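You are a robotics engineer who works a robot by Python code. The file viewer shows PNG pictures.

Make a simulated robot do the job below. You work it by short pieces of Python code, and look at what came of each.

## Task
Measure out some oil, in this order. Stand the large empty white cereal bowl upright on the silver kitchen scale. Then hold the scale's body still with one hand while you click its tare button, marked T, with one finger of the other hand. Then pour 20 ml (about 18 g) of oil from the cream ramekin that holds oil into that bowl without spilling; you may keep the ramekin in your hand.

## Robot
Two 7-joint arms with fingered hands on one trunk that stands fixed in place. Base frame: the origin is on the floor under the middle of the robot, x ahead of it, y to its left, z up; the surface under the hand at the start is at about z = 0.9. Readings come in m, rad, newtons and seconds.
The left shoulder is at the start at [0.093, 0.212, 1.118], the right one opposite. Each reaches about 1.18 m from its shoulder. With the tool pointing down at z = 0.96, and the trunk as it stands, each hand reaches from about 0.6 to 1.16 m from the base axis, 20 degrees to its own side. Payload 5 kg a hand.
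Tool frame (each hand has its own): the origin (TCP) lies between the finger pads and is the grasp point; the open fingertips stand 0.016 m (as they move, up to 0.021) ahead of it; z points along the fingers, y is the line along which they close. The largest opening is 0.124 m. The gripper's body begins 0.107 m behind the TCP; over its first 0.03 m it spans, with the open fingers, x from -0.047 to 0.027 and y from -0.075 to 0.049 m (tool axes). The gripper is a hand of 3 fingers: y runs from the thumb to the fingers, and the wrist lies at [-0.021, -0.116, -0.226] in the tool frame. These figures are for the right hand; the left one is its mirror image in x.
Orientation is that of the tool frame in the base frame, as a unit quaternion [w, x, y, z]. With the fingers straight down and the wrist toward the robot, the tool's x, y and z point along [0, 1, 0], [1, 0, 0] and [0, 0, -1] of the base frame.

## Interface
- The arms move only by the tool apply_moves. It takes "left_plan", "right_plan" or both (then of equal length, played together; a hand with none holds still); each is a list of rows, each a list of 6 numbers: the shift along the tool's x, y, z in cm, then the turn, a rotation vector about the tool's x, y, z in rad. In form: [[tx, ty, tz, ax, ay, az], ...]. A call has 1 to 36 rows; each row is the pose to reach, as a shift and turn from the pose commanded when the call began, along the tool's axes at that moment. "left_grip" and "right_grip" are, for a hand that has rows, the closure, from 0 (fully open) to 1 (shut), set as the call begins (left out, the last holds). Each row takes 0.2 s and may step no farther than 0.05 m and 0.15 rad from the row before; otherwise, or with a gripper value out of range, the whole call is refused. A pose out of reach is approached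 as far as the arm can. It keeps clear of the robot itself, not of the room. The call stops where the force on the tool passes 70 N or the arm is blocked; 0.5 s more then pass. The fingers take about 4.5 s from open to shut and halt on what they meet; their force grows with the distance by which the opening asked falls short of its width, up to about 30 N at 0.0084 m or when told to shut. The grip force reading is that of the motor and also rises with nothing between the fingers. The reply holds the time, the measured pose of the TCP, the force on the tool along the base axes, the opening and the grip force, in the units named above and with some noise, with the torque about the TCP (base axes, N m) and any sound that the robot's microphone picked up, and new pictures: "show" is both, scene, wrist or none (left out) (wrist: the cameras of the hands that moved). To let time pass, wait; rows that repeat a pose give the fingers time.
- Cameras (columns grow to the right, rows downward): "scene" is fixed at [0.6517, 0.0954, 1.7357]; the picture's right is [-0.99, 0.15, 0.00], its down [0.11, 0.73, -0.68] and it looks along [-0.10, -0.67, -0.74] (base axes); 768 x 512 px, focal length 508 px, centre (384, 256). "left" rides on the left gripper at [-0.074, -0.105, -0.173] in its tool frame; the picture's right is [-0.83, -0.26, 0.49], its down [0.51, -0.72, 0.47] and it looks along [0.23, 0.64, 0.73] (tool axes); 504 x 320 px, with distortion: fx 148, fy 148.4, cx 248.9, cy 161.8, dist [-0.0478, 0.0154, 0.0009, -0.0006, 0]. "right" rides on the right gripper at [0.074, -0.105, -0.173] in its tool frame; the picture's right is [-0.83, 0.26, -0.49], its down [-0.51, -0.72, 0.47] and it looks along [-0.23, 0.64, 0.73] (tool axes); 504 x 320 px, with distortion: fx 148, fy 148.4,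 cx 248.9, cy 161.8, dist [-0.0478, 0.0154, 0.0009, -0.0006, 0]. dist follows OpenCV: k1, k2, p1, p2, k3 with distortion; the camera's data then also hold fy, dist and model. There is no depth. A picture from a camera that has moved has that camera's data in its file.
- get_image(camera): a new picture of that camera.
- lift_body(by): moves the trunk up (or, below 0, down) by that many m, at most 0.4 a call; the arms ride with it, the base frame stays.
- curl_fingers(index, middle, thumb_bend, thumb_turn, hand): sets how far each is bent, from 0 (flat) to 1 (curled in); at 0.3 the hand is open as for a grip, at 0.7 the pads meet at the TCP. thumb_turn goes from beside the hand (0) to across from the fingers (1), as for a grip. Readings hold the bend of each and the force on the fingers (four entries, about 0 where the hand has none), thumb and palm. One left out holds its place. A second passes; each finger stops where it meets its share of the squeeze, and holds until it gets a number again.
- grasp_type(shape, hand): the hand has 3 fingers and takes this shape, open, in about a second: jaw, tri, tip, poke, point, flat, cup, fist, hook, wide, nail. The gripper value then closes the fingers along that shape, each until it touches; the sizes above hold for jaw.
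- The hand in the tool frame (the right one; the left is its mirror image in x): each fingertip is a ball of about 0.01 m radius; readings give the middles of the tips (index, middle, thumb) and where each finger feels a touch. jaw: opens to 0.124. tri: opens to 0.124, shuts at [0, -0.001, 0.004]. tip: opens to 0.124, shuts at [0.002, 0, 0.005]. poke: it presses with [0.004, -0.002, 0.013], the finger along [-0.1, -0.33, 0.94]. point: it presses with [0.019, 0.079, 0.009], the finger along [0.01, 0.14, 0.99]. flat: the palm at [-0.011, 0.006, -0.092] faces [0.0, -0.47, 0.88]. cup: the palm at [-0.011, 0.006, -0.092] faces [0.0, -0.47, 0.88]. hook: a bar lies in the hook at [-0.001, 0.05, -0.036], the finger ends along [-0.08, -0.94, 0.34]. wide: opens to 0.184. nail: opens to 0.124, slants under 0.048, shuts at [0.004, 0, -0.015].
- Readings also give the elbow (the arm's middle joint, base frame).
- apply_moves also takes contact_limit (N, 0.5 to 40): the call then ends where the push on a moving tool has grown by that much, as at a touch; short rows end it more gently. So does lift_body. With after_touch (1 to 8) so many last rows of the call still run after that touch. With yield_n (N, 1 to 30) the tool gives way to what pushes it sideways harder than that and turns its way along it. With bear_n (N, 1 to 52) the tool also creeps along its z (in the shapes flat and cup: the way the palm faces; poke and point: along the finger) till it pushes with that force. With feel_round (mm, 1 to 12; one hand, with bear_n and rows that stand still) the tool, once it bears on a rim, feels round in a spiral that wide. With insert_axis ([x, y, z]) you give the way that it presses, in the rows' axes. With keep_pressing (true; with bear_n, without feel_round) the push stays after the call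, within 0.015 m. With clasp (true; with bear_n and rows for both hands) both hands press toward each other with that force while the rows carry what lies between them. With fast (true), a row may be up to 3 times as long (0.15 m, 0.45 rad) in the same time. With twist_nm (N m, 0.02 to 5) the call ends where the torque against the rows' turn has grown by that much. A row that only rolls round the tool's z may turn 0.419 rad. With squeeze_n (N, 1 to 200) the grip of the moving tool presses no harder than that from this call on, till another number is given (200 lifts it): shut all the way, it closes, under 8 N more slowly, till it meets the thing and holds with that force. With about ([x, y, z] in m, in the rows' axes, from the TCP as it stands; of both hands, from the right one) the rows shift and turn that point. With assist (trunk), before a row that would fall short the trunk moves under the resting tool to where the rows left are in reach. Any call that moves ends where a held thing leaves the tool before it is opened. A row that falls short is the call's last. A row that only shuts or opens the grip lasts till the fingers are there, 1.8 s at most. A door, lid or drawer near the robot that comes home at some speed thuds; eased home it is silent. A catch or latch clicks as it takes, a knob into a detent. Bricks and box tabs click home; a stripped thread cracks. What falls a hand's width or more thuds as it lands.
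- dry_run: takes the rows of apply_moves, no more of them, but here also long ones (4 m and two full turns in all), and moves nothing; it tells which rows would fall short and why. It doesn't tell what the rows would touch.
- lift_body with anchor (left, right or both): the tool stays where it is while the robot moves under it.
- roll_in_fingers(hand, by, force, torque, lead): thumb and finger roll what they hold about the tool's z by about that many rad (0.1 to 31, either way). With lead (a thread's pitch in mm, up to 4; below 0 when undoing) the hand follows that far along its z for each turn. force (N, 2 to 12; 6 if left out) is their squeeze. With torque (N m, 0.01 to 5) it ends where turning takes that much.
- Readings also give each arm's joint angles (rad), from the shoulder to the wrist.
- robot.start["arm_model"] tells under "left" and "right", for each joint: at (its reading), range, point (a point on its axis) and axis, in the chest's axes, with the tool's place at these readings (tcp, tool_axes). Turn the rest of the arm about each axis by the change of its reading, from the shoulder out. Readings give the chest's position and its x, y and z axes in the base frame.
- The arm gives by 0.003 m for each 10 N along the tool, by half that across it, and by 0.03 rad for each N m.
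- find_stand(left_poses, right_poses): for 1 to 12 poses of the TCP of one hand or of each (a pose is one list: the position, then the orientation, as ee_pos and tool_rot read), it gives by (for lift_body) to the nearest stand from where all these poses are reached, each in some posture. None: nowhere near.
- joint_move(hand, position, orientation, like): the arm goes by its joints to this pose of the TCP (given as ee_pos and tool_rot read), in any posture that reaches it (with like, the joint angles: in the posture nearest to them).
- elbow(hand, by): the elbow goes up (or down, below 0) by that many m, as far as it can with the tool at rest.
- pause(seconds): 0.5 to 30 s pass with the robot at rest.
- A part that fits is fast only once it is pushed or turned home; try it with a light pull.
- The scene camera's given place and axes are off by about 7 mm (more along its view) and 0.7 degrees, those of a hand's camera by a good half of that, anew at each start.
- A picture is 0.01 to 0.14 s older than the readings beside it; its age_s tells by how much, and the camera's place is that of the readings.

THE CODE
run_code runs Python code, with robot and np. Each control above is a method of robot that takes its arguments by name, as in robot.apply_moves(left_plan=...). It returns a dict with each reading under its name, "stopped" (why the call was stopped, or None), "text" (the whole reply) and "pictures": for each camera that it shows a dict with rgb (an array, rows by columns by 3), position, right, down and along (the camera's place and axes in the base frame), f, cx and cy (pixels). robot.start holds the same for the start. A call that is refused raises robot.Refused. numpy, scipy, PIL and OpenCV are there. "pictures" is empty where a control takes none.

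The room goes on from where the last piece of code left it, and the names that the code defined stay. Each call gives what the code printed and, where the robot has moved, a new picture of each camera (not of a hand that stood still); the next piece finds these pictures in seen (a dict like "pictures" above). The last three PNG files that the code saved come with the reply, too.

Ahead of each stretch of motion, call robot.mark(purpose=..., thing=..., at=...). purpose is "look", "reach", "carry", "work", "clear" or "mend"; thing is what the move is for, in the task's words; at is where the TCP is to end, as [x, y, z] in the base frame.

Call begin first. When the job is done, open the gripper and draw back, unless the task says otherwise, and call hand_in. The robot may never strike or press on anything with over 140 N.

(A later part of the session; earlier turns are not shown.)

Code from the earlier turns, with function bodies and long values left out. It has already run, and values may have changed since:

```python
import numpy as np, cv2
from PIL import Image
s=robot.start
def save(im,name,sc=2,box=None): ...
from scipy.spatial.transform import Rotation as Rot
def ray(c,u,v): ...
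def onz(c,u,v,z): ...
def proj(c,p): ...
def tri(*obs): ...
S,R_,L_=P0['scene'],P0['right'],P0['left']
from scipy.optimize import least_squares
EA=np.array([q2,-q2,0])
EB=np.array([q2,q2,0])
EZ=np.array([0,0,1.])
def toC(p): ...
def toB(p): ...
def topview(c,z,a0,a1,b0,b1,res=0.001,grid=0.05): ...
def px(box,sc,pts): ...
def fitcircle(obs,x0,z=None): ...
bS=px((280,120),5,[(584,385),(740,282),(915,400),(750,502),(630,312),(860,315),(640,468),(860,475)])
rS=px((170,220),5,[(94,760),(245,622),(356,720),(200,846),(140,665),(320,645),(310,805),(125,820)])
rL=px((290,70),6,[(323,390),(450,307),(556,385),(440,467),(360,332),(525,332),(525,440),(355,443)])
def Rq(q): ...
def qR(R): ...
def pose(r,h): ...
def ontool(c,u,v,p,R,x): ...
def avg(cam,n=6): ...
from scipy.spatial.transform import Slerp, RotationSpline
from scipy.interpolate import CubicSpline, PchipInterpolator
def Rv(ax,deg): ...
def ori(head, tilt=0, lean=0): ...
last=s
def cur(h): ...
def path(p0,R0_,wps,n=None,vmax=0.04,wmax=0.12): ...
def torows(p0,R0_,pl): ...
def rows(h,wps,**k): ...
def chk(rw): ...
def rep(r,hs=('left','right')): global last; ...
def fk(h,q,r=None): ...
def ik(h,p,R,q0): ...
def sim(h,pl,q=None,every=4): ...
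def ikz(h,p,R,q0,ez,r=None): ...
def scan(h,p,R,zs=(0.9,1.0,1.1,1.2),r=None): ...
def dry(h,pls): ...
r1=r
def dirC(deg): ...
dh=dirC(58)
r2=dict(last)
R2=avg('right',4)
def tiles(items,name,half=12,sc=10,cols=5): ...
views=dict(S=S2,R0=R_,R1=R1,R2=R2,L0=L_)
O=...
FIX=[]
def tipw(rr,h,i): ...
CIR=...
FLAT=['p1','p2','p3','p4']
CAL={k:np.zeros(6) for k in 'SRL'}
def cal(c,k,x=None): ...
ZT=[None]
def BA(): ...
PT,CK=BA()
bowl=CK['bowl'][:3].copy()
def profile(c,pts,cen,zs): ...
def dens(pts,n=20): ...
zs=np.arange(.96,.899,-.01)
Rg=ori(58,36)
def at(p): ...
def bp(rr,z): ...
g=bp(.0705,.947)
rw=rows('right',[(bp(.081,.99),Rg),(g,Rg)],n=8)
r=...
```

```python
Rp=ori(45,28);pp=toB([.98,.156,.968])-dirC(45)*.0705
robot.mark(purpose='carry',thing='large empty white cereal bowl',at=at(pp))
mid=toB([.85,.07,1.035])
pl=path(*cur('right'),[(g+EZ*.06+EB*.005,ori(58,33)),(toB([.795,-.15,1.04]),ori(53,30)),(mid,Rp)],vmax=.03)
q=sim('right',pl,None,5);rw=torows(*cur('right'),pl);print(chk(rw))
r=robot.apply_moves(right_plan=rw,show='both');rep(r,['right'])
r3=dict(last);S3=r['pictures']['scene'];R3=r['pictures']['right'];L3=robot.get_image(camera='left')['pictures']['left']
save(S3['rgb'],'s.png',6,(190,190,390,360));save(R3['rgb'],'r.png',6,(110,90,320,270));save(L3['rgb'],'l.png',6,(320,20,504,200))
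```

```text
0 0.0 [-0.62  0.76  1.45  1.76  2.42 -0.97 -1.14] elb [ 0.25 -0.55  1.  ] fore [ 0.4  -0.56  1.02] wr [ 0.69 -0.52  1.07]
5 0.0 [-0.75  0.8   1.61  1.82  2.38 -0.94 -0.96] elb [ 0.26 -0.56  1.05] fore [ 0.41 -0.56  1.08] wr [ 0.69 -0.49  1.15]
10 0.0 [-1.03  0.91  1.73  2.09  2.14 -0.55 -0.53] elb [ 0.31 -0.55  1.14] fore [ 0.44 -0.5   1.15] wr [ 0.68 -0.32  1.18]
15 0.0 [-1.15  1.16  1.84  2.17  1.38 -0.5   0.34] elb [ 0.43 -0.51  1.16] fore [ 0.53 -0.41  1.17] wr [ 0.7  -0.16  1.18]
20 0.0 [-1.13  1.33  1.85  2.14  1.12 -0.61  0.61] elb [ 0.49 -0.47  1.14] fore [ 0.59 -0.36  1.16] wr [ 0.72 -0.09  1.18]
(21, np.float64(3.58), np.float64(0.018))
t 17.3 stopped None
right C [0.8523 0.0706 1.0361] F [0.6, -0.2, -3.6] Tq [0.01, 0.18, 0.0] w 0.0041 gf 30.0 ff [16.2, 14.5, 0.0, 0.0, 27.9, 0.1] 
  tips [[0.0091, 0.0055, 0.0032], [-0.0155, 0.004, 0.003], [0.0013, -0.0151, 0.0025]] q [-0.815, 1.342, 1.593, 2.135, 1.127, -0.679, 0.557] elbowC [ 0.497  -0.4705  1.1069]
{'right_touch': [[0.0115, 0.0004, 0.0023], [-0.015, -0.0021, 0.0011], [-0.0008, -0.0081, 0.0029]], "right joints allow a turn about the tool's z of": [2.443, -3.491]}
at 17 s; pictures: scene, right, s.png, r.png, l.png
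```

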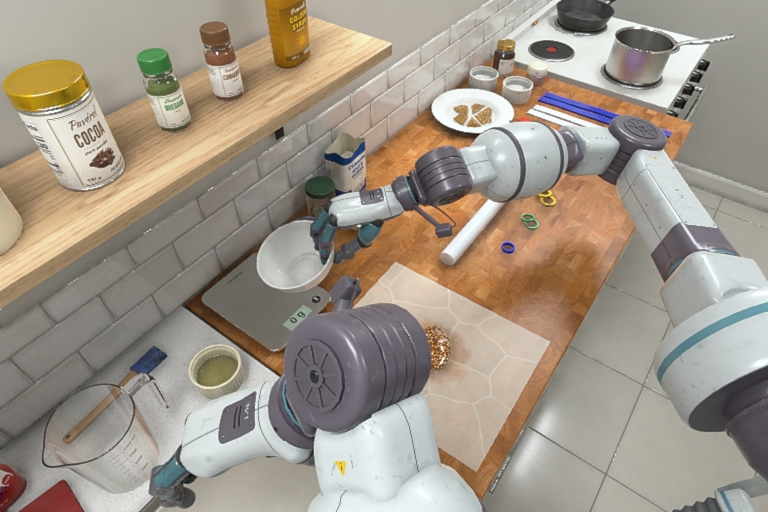

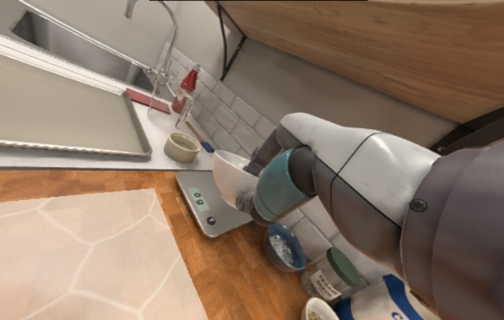

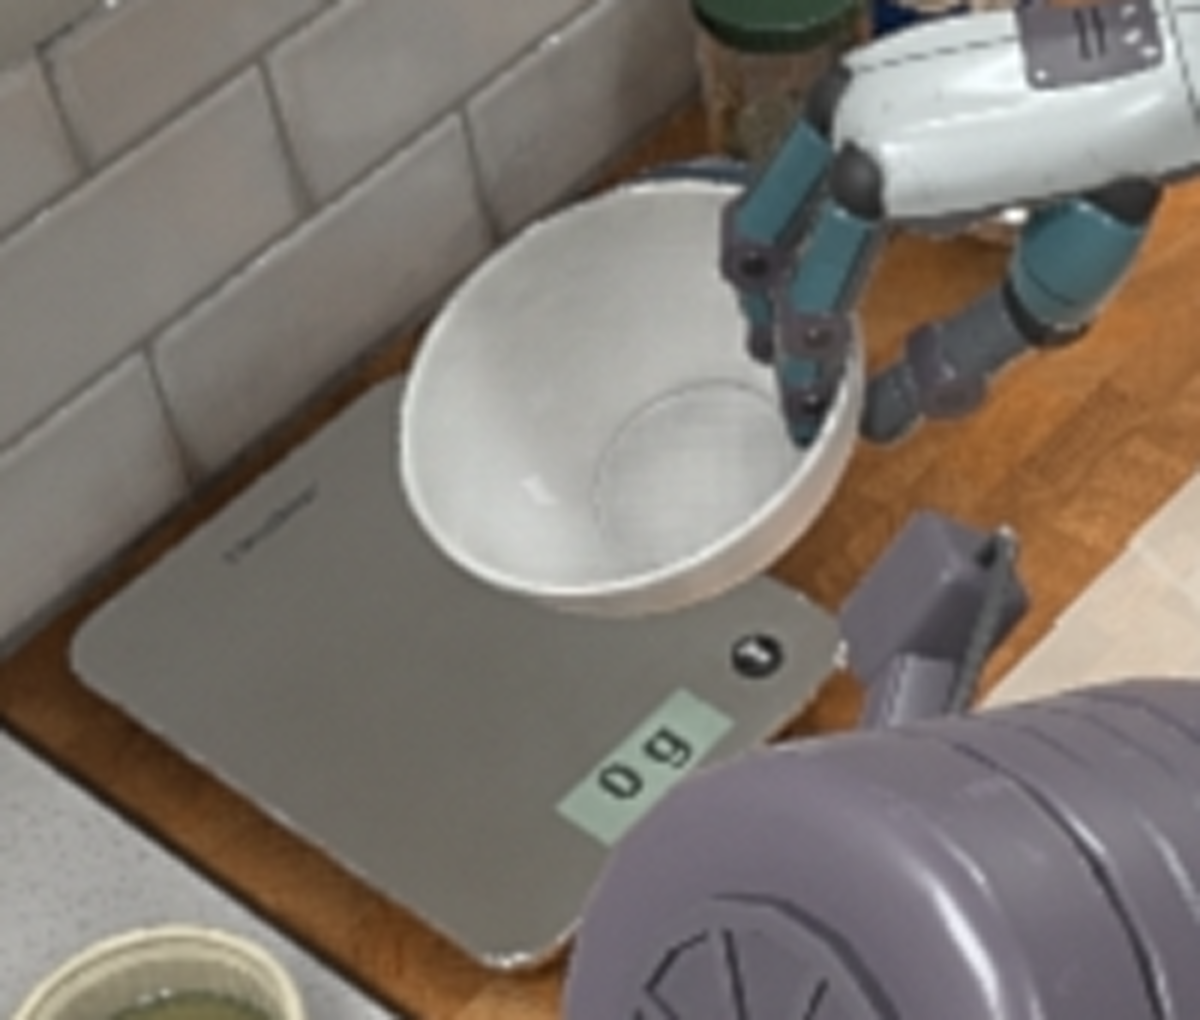

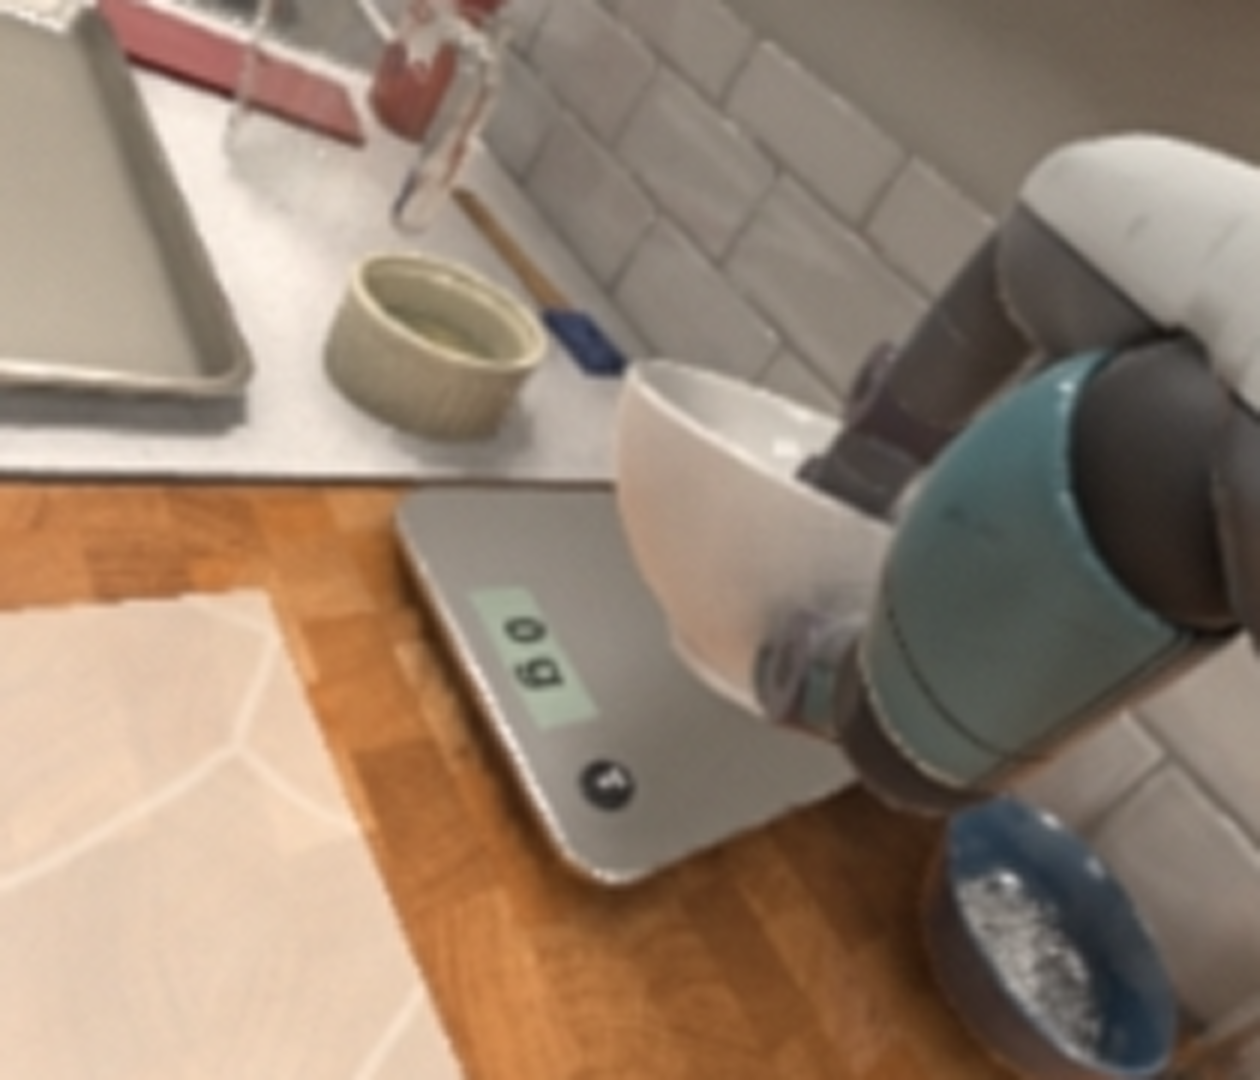

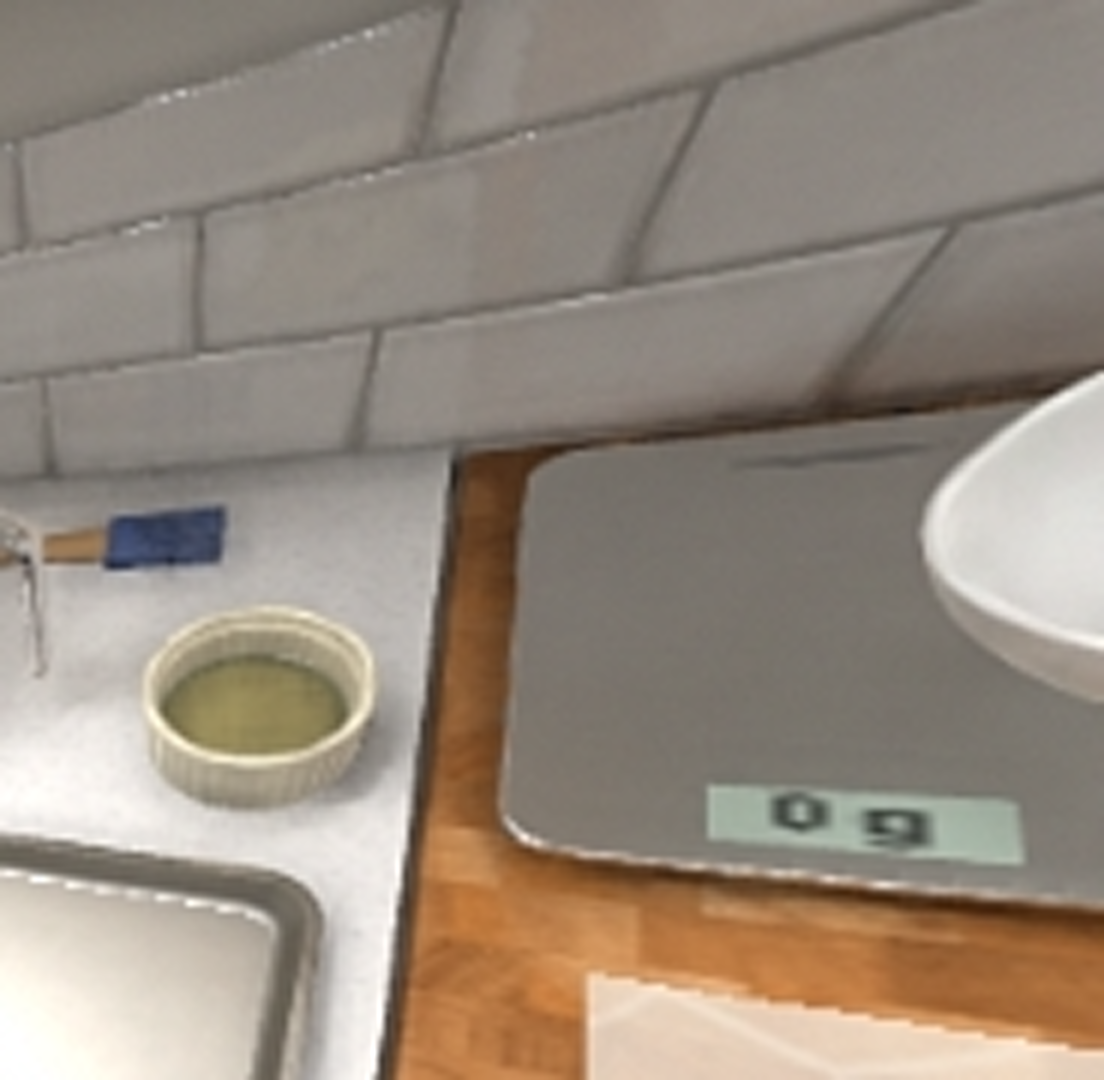

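```python
views['R3']=R3
f3=lambda pts:px((110,90),6,pts)
O['T']['R3']=f3([(607,784)])[0];O['disp']['R3']=f3([(531,651)])[0];O['p4']['R3']=f3([(267,589)])[0]
CIR['ram']['obs']['R3']=f3([(351,278),(395,252),(470,272),(547,345),(510,373),(440,353),(385,318),(520,305)])
O['jugh']=dict(S=(167.3,406.3),R3=f3([(410,228)])[0],L0=px((290,70),6,[(219,375)])[0])
PT,CK=BA()
def fit3d(obs,c0,R,n0=(0,0)):
    def ringf(x):
        Rm=Rot.from_rotvec([x[3],x[4],0]).as_matrix();th=np.linspace(0,2*np.pi,721)
        return x[:3]+np.c_[R*np.cos(th),R*np.sin(th),0*th]@Rm.T,Rm
    def f(x):
        ring,_=ringf(x);r=[]
        for c,pts in obs:
            U=proj(c,ring)
            for uv in pts:
                i=np.argmin(((U[:-1]-uv)**2).sum(1));t=U[i+1]-U[i];t/=np.linalg.norm(t);d=np.array(uv)-U[i];r.append(t[0]*d[1]-t[1]*d[0])
        return r
    o=least_squares(f,np.r_[c0,n0],x_scale=[.01]*3+[.1]*2);return o.x[:3],ringf(o.x)[1],np.round(o.fun,1)
cb,Rb,e=fit3d([(cal(S3,'S'),px((190,190),6,[(400,440),(430,335),(530,228),(680,178),(865,365),(820,480),(720,562),(590,599),(470,565)])),
 (cal(R3,'R'),f3([(627,375),(660,359),(750,380),(830,416),(700,435),(790,485),(880,526)])),
 (cal(L3,'L'),px((320,20),6,[(921,535),(960,465),(1090,378),(980,605),(1090,655)]))],toB([.9,.12,1.06]),.0763)
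print(toC(cb),toC(Rb[:,2]),e)
Image.fromarray(np.hstack([topview(cal(c,k),PT['T'][2],.8,1.12,0.03,.29,.0005,.02) for c,k in [(S,'S'),(R3,'R'),(L_,'L')]])).save('t.png')
```

```text
p1 [ 0.8113 -0.0933  0.8981] [('S', [-0.0, -0.1]), ('R0', [-0.2, -0.1]), ('R1', [-0.3, 0.2]), ('R2', [0.4, -0.0])]
p2 [ 0.4504 -0.099   0.8985] [('S', [-0.7, 0.0]), ('R0', [-0.3, -0.6]), ('R1', [0.1, 0.7])]
p3 [0.4449 0.2019 0.8981] [('S', [0.1, 0.1]), ('R0', [-0.1, -0.3]), ('R1', [-0.1, 1.3]), ('R2', [0.5, -0.1])]
p4 [0.8073 0.2084 0.898 ] [('L0', [0.0, 0.0]), ('R0', [-0.2, -0.0]), ('R1', [0.0, 0.5]), ('R2', [-0.5, -0.1]), ('R3', [0.3, -0.3])]
ring [ 0.6276 -0.2736  0.9041] [('S', [0.3, 0.1]), ('R2', [0.1, 0.0])]
T [0.8739 0.0997 0.9159] [('S', [0.1, 0.1]), ('R0', [0.2, -0.2]), ('R1', [0.1, 0.5]), ('R3', [-0.0, -0.2])]
disp [0.8737 0.1553 0.9157] [('S', [0.1, 0.1]), ('R0', [0.1, -0.1]), ('R1', [-0.1, 0.5]), ('L0', [-0.0, 0.1]), ('R3', [0.2, -0.2])]
back [1.0857 0.2641 0.9067] [('S', [0.0, 0.1]), ('L0', [0.1, -0.1])]
shelf [ 0.8988 -0.1886  1.3093] [('S', [0.0, -0.0]), ('R2', [-0.0, 0.0])]
shelft [ 0.8998 -0.1889  1.3278] [('S', [-0.2, 0.5]), ('R2', [0.5, -0.2])]
jugh [0.9183 0.4269 0.9285] [('S', [-0.1, -0.1]), ('R3', [-1.3, 0.2]), ('L0', [0.0, -0.4])]
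fix S [0.6 0.3];fix S [-0.5 -0.5];fix S [ 0.2 -0.3];fix S [ 0.5 -1. ];fix S [0.2 0.3];fix S [-0.3 -0. ];fix S [-0.2  0.2];
 bowl [ 0.8288 -0.2514  0.9659] 0.07596920050270203 [0.0, -0.1, -0.0, 0.5, -0.3, -0.1, 0.1, -0.3, 0.5, 0.5, -0.3, -0.1, -0.6, 0.0, -0.7, 0.0, 0.2, 0.5, -0.0, -0.4, 0.4, 0.3, 0.2]

 ram [0.9043 0.3305 0.9424] 0.04472919466012702 [0.1, -0.1, 0.3, 0.0, 0.2, -0.6, 0.6, -0.4, -0.3, 0.5, -0.3, -0.0, 0.3, -0.2, 0.2, -0.6, 0.4, -0.0, 0.1, 0.1, 0.5, -0.1, -0.5, -0.0]
{'S': array([-0.0038,  0.0002, -0.0003, -0.0055,  0.0103,  0.0024]), 'R': array([ 0.0067,  0.0006,  0.0037, -0.0105, -0.0054, -0.003 ]), 'L': array([ 0.0015,  0.0031, -0.0042,  0.0001,  0.0111,  0.005 ])} table 0.8981579653497326
[0.8989 0.109  1.0467] [0.0932 0.2833 0.9545] [ 0.8  0.3 -0.  -0.6 -0.8  0.5  0.2  0.2 -0.  -0.4 -0.4  0.5 -0.   0.2  0.1 -0.3  0.1 -0.5 -0.5 -0.8  0.6]
at 17 s; pictures: t.png
```

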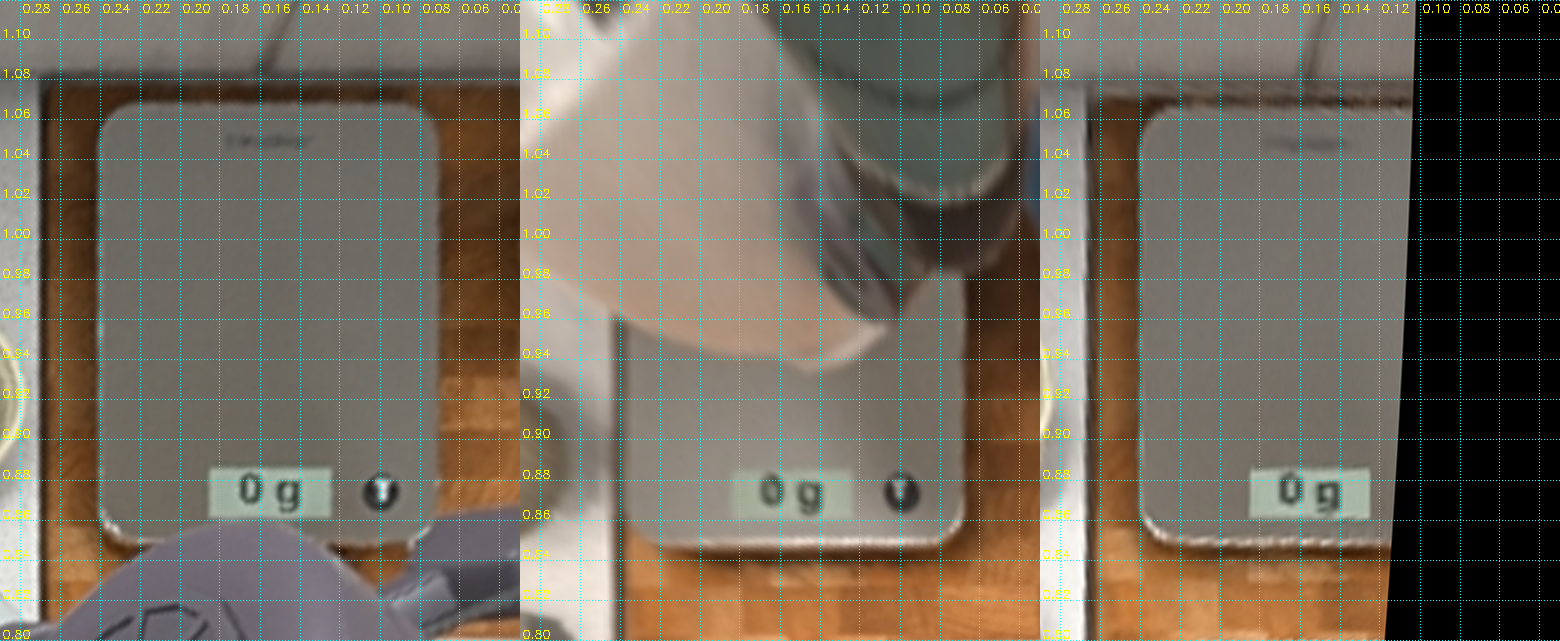

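```python
p,Rr=cur('right')
Rl=Rb.T@Rr; off=Rb.T@(cb-p)
tgt=toB([.974,.155,.983]);pp=tgt-off
print('TCP',toC(pp),'wrist',toC(pp+Rl@[-.021,-.116,-.226]),'cam',toC(pp+Rl@[.074,-.105,-.173]))
pl=path(p,Rr,[(pp+EZ*.045-dirC(20)*.015,Rl),(pp+EZ*.014,Rl)],n=9)
q=sim('right',pl,None,4);rw=torows(p,Rr,pl);print(chk(rw))
robot.mark(purpose='carry',thing='large empty white cereal bowl',at=at(pp))
r=robot.apply_moves(right_plan=rw,show='both');rep(r,['right'])
S4=r['pictures']['scene'];R4=r['pictures']['right'];L4=robot.get_image(camera='left')['pictures']['left']
def overlay(c,curves,box,sc=6):
    im=cv2.resize(np.ascontiguousarray(c['rgb'][box[1]:box[3],box[0]:box[2]]),None,fx=sc,fy=sc,interpolation=cv2.INTER_CUBIC)
    for P in curves:
        for u,v in (proj(c,P)-box[:2]+.5)*sc-.5:
            if abs(u)<5000 and abs(v)<5000: cv2.circle(im,(int(round(u)),int(round(v))),2,(255,0,0),-1)
    return im
def ring(c,R,Rm=np.eye(3),n=40):
    th=np.linspace(0,2*np.pi,n,endpoint=False);return c+np.c_[R*np.cos(th),R*np.sin(th),0*th]@Rm.T
p4,Rr4=cur('right');c4=p4+Rr4@Rr.T@(cb-p);cv=[ring(c4,.076),ring(c4-EZ*.067,.035)]
Image.fromarray(np.hstack([overlay(cal(S4,'S'),cv,(190,210,350,360),5),overlay(cal(R4,'R'),cv,(150,110,310,260),5)])).save('o.png')
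Image.fromarray(overlay(cal(L4,'L'),cv,(370,30,504,180))).save('o2.png')
```

```text
TCP [0.9291 0.1218 0.9577] wrist [ 0.7855 -0.0735  1.0364] cam [0.7457 0.0269 1.0192]
0 0.0 [-0.82  1.35  1.58  2.13  1.12 -0.66  0.57] elb [ 0.5  -0.47  1.11] fore [ 0.59 -0.36  1.13] wr [ 0.72 -0.09  1.18]
4 0.0 [-0.76  1.4   1.37  2.03  0.73 -0.35  0.95] elb [ 0.52 -0.45  1.1 ] fore [ 0.62 -0.34  1.1 ] wr [ 0.76 -0.08  1.11]
8 0.0 [-0.54  1.43  1.04  1.96  0.26 -0.24  1.38] elb [ 0.54 -0.44  1.09] fore [ 0.64 -0.33  1.07] wr [ 0.79 -0.07  1.05]
(9, np.float64(1.82), np.float64(0.06))
t 19.6 stopped None
right C [0.9302 0.1214 0.972 ] F [0.3, -0.5, -3.0] Tq [0.07, 0.21, -0.02] w 0.0033 gf 29.5 ff [16.2, 15.4, 0.1, 0.0, 29.1, 0.0] 
  tips [[0.0091, 0.0055, 0.0032], [-0.0158, 0.0035, 0.0015], [0.0013, -0.0151, 0.0025]] q [-0.559, 1.436, 1.063, 1.957, 0.274, -0.243, 1.372] elbowC [ 0.5363 -0.4397  1.0853]
{'right_touch': [[0.0113, -0.0007, 0.0027], [-0.0164, -0.003, -0.0003], [-0.0015, -0.0085, 0.003]], "right joints allow a turn about the tool's z of": [2.269, -0.175]}
at 20 s; pictures: scene, right, o.png, o2.png
```

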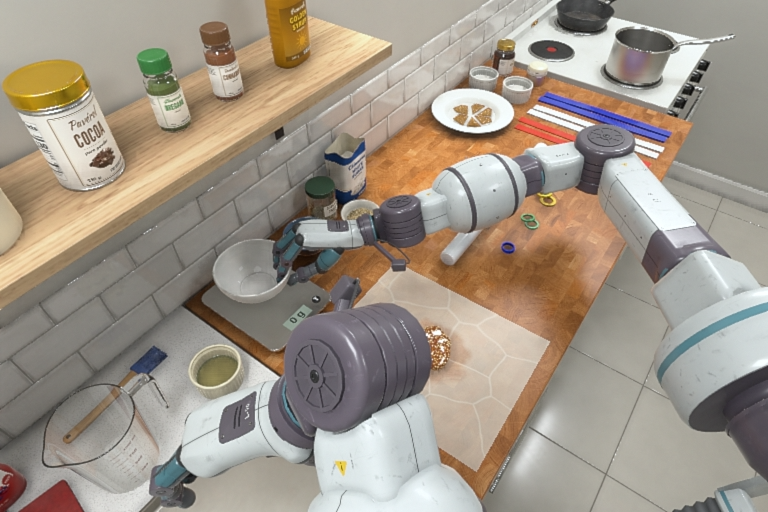

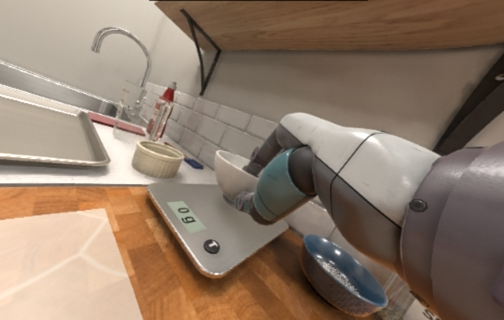

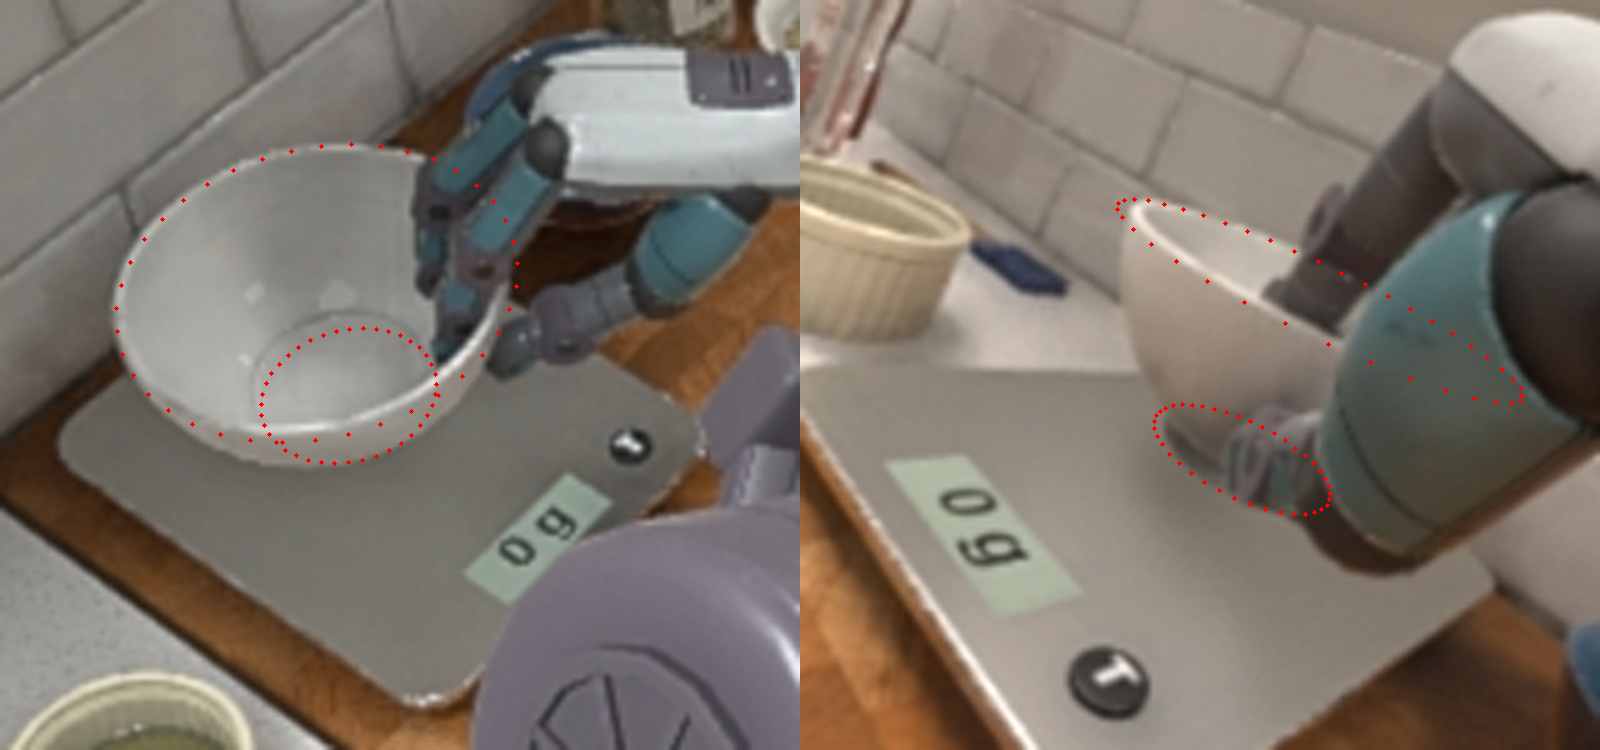

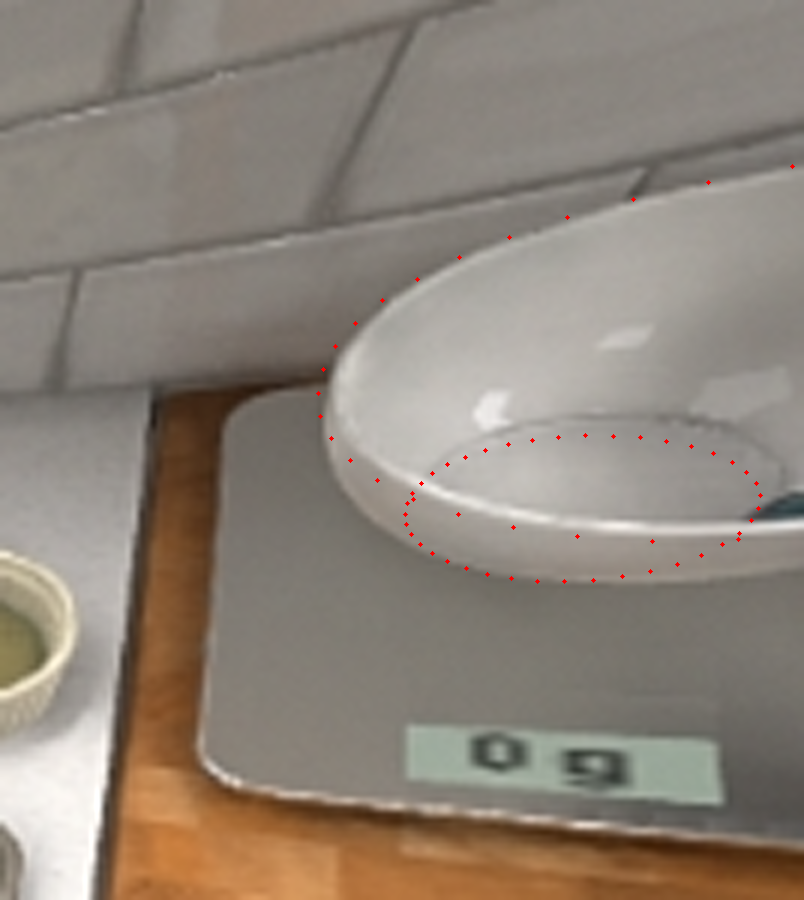

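```python
p,Rr=cur('right')
pl=[(p-EZ*d-EA*min(d,.008)*.3,Rr) for d in (.003,.006,.009,.011,.013,.015,.017,.019,.021,.023)]
r=robot.apply_moves(right_plan=torows(p,Rr,pl),contact_limit=2.5,show='both');rep(r,['right'])
```

```text
t 21.5 stopped stopped in row 7 (right hand): the force on the tool changed by as much as was asked; the commanded pose now lies on the row's line, as far along as the tool got
right C [0.9259 0.1206 0.9604] F [-0.2, 1.2, -1.3] Tq [-0.02, 0.07, 0.0] w 0.0037 gf 30.5 ff [13.2, 15.5, 0.0, 0.0, 27.1, 0.0] 
  tips [[0.0074, 0.0055, 0.0042], [-0.0149, 0.002, 0.0023], [0.0013, -0.0151, 0.0025]] q [-0.567, 1.435, 1.042, 1.962, 0.148, -0.241, 1.489] elbowC [ 0.5363 -0.4397  1.0853]
{'right_touch': [[0.0095, 0.0006, 0.0025], [-0.0145, -0.0036, -0.0001], [-0.0014, -0.0078, 0.0028]], "right joints allow a turn about the tool's z of": [2.269, -0.175], 'stopped in row 7 (right hand)': "the force on the tool changed by as much as was asked; the commanded pose now lies on the row's line, as far along as the tool got"}
at 22 s; pictures: scene, right
```

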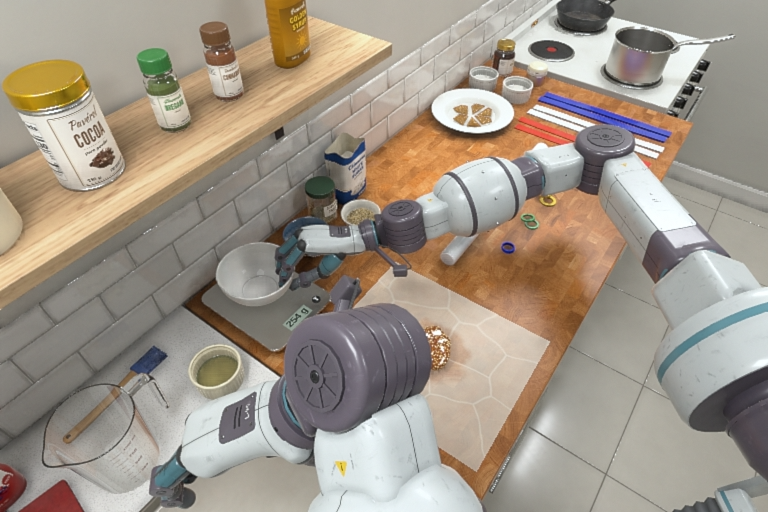

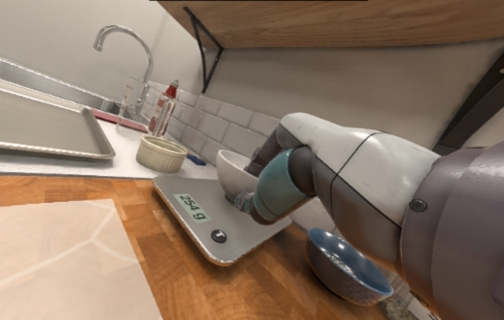

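```python
Tb=PT['T'].copy()
Rk=ori(68,22)
hov=Tb+EZ*.10-dirC(50)*.012
robot.mark(purpose='clear',thing='large empty white cereal bowl',at=at(hov))
r=robot.apply_moves(right_plan=[[0]*6],right_grip=0.72);rep(r,['right'])
p,Rr=cur('right')
if max(r['right_finger forces'])<.6:
    pl=path(p,Rr,[(p+EZ*.03-dirC(37)*.012,Rr),(p+EZ*.055-dirC(37)*.035,Slerp([0,1],Rot.from_matrix([Rr,Rk]))(.3).as_matrix()),(hov,Rk)],n=11)
    q=sim('right',pl,None,4);rw=torows(p,Rr,pl);print(chk(rw))
    r=robot.apply_moves(right_plan=rw,show='both');rep(r,['right'])
    S5=avg('scene',4);R5=avg('right',4);L5=avg('left',3);r5=dict(last)
    save(S5['rgb'],'s.png',6,(180,210,380,400));save(R5['rgb'],'r.png',6,(110,90,320,300))
for ln in (15,20,25):
    ph=toB([.8575,.2315,.916]);print(ln,dry('left',[(ph+EZ*.07,ori(45,0,ln)),(ph,ori(45,0,ln))]))
    sim('left',path(*cur('left'),[(ph+EZ*.07,ori(45,0,ln)),(ph,ori(45,0,ln))]),None,6)
```

```text
t 23.2 stopped None
right C [0.9259 0.1206 0.9582] F [0.6, -0.3, 0.5] Tq [-0.01, -0.03, -0.03] w 0.035 gf 0.0 ff [0.1, 0.0, 0.0, 0.0, 0.0, 0.1] 
  tips [[0.0089, 0.0265, 0.0049], [-0.0153, 0.0273, 0.0036], [-0.0001, -0.0298, 0.0039]] q [-0.567, 1.435, 1.042, 1.96, 0.15, -0.239, 1.487] elbowC [ 0.5363 -0.4397  1.0853]
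{'left_mean force': [-0.04, 0.17, 0.11], 'right_mean force': [0.59, 0.11, -0.03], "right joints allow a turn about the tool's z of": [2.269, -0.175]}
0 0.0 [-0.57  1.43  1.05  1.97  0.16 -0.24  1.48] elb [ 0.53 -0.44  1.09] fore [ 0.63 -0.34  1.07] wr [ 0.78 -0.08  1.04]
4 0.0001 [-0.95  1.39  1.57  1.98  1.37 -0.3   0.29] elb [ 0.52 -0.46  1.12] fore [ 0.62 -0.36  1.12] wr [ 0.78 -0.1   1.12]
8 0.0 [-0.88  1.44  1.61  1.9   1.85 -0.65 -0.28] elb [ 0.53 -0.44  1.12] fore [ 0.64 -0.35  1.14] wr [ 0.81 -0.1   1.17]
10 0.0 [-0.87  1.45  1.62  1.88  1.88 -0.71 -0.32] elb [ 0.54 -0.44  1.12] fore [ 0.65 -0.34  1.14] wr [ 0.81 -0.1   1.18]
(11, np.float64(1.94), np.float64(0.082))
t 25.8 stopped None
right C [0.8671 0.0892 1.0196] F [0.9, 0.9, 0.4] Tq [0.02, -0.01, 0.0] w 0.0341 gf 0.1 ff [0.1, 0.0, 0.0, 0.0, 0.0, 0.0] 
  tips [[0.0089, 0.0265, 0.0049], [-0.0153, 0.0273, 0.0036], [-0.0004, -0.0278, 0.0046]] q [-0.782, 1.457, 1.553, 1.871, 1.871, -0.738, -0.309] elbowC [ 0.5421 -0.4366  1.1162]
{"right joints allow a turn about the tool's z of": [2.967, -2.793]}
15 every row is in reach
0 0.0 [ 2.19  0.13 -0.95  1.59  0.89 -2.    1.1 ] elb [0.23 0.58 1.15] fore [0.34 0.53 1.23] wr [0.53 0.38 1.41]
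6 0.0 [ 2.17 -0.21 -1.05  1.25  0.76 -1.77  1.23] elb [0.34 0.45 1.13] fore [0.46 0.4  1.19] wr [0.67 0.25 1.33]
12 0.0 [ 1.97 -0.29 -1.17  1.18  0.62 -1.52  1.37] elb [0.35 0.41 1.04] fore [0.48 0.36 1.07] wr [0.72 0.21 1.17]
15 0.0 [ 1.92 -0.28 -1.21  1.19  0.59 -1.48  1.39] elb [0.34 0.41 1.01] fore [0.48 0.36 1.04] wr [0.72 0.21 1.13]
20 every row is in reach
0 0.0 [ 2.19  0.13 -0.95  1.59  0.89 -2.    1.1 ] elb [0.23 0.58 1.15] fore [0.34 0.53 1.23] wr [0.53 0.38 1.41]
6 0.0 [ 2.15 -0.2  -1.04  1.27  0.75 -1.76  1.26] elb [0.33 0.45 1.12] fore [0.46 0.41 1.19] wr [0.67 0.25 1.33]
12 0.0 [ 1.93 -0.26 -1.15  1.24  0.6  -1.47  1.41] elb [0.34 0.42 1.02] fore [0.47 0.37 1.06] wr [0.71 0.22 1.17]
15 0.0 [ 1.88 -0.25 -1.18  1.24  0.57 -1.43  1.42] elb [0.33 0.42 1.  ] fore [0.47 0.37 1.03] wr [0.71 0.22 1.12]
25 every row is in reach
0 0.0 [ 2.19  0.14 -0.95  1.59  0.89 -2.    1.1 ] elb [0.23 0.58 1.15] fore [0.34 0.53 1.23] wr [0.53 0.38 1.41]
6 0.0 [ 2.13 -0.19 -1.02  1.3   0.75 -1.74  1.28] elb [0.33 0.46 1.12] fore [0.45 0.41 1.18] wr [0.66 0.26 1.33]
12 0.0 [ 1.89 -0.23 -1.12  1.29  0.58 -1.43  1.44] elb [0.33 0.43 1.  ] fore [0.46 0.38 1.04] wr [0.69 0.23 1.16]
15 0.0 [ 1.84 -0.21 -1.16  1.29  0.54 -1.38  1.46] elb [0.32 0.43 0.98] fore [0.46 0.38 1.01] wr [0.69 0.23 1.11]
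at 26 s; pictures: scene, right, s.png, r.png
```

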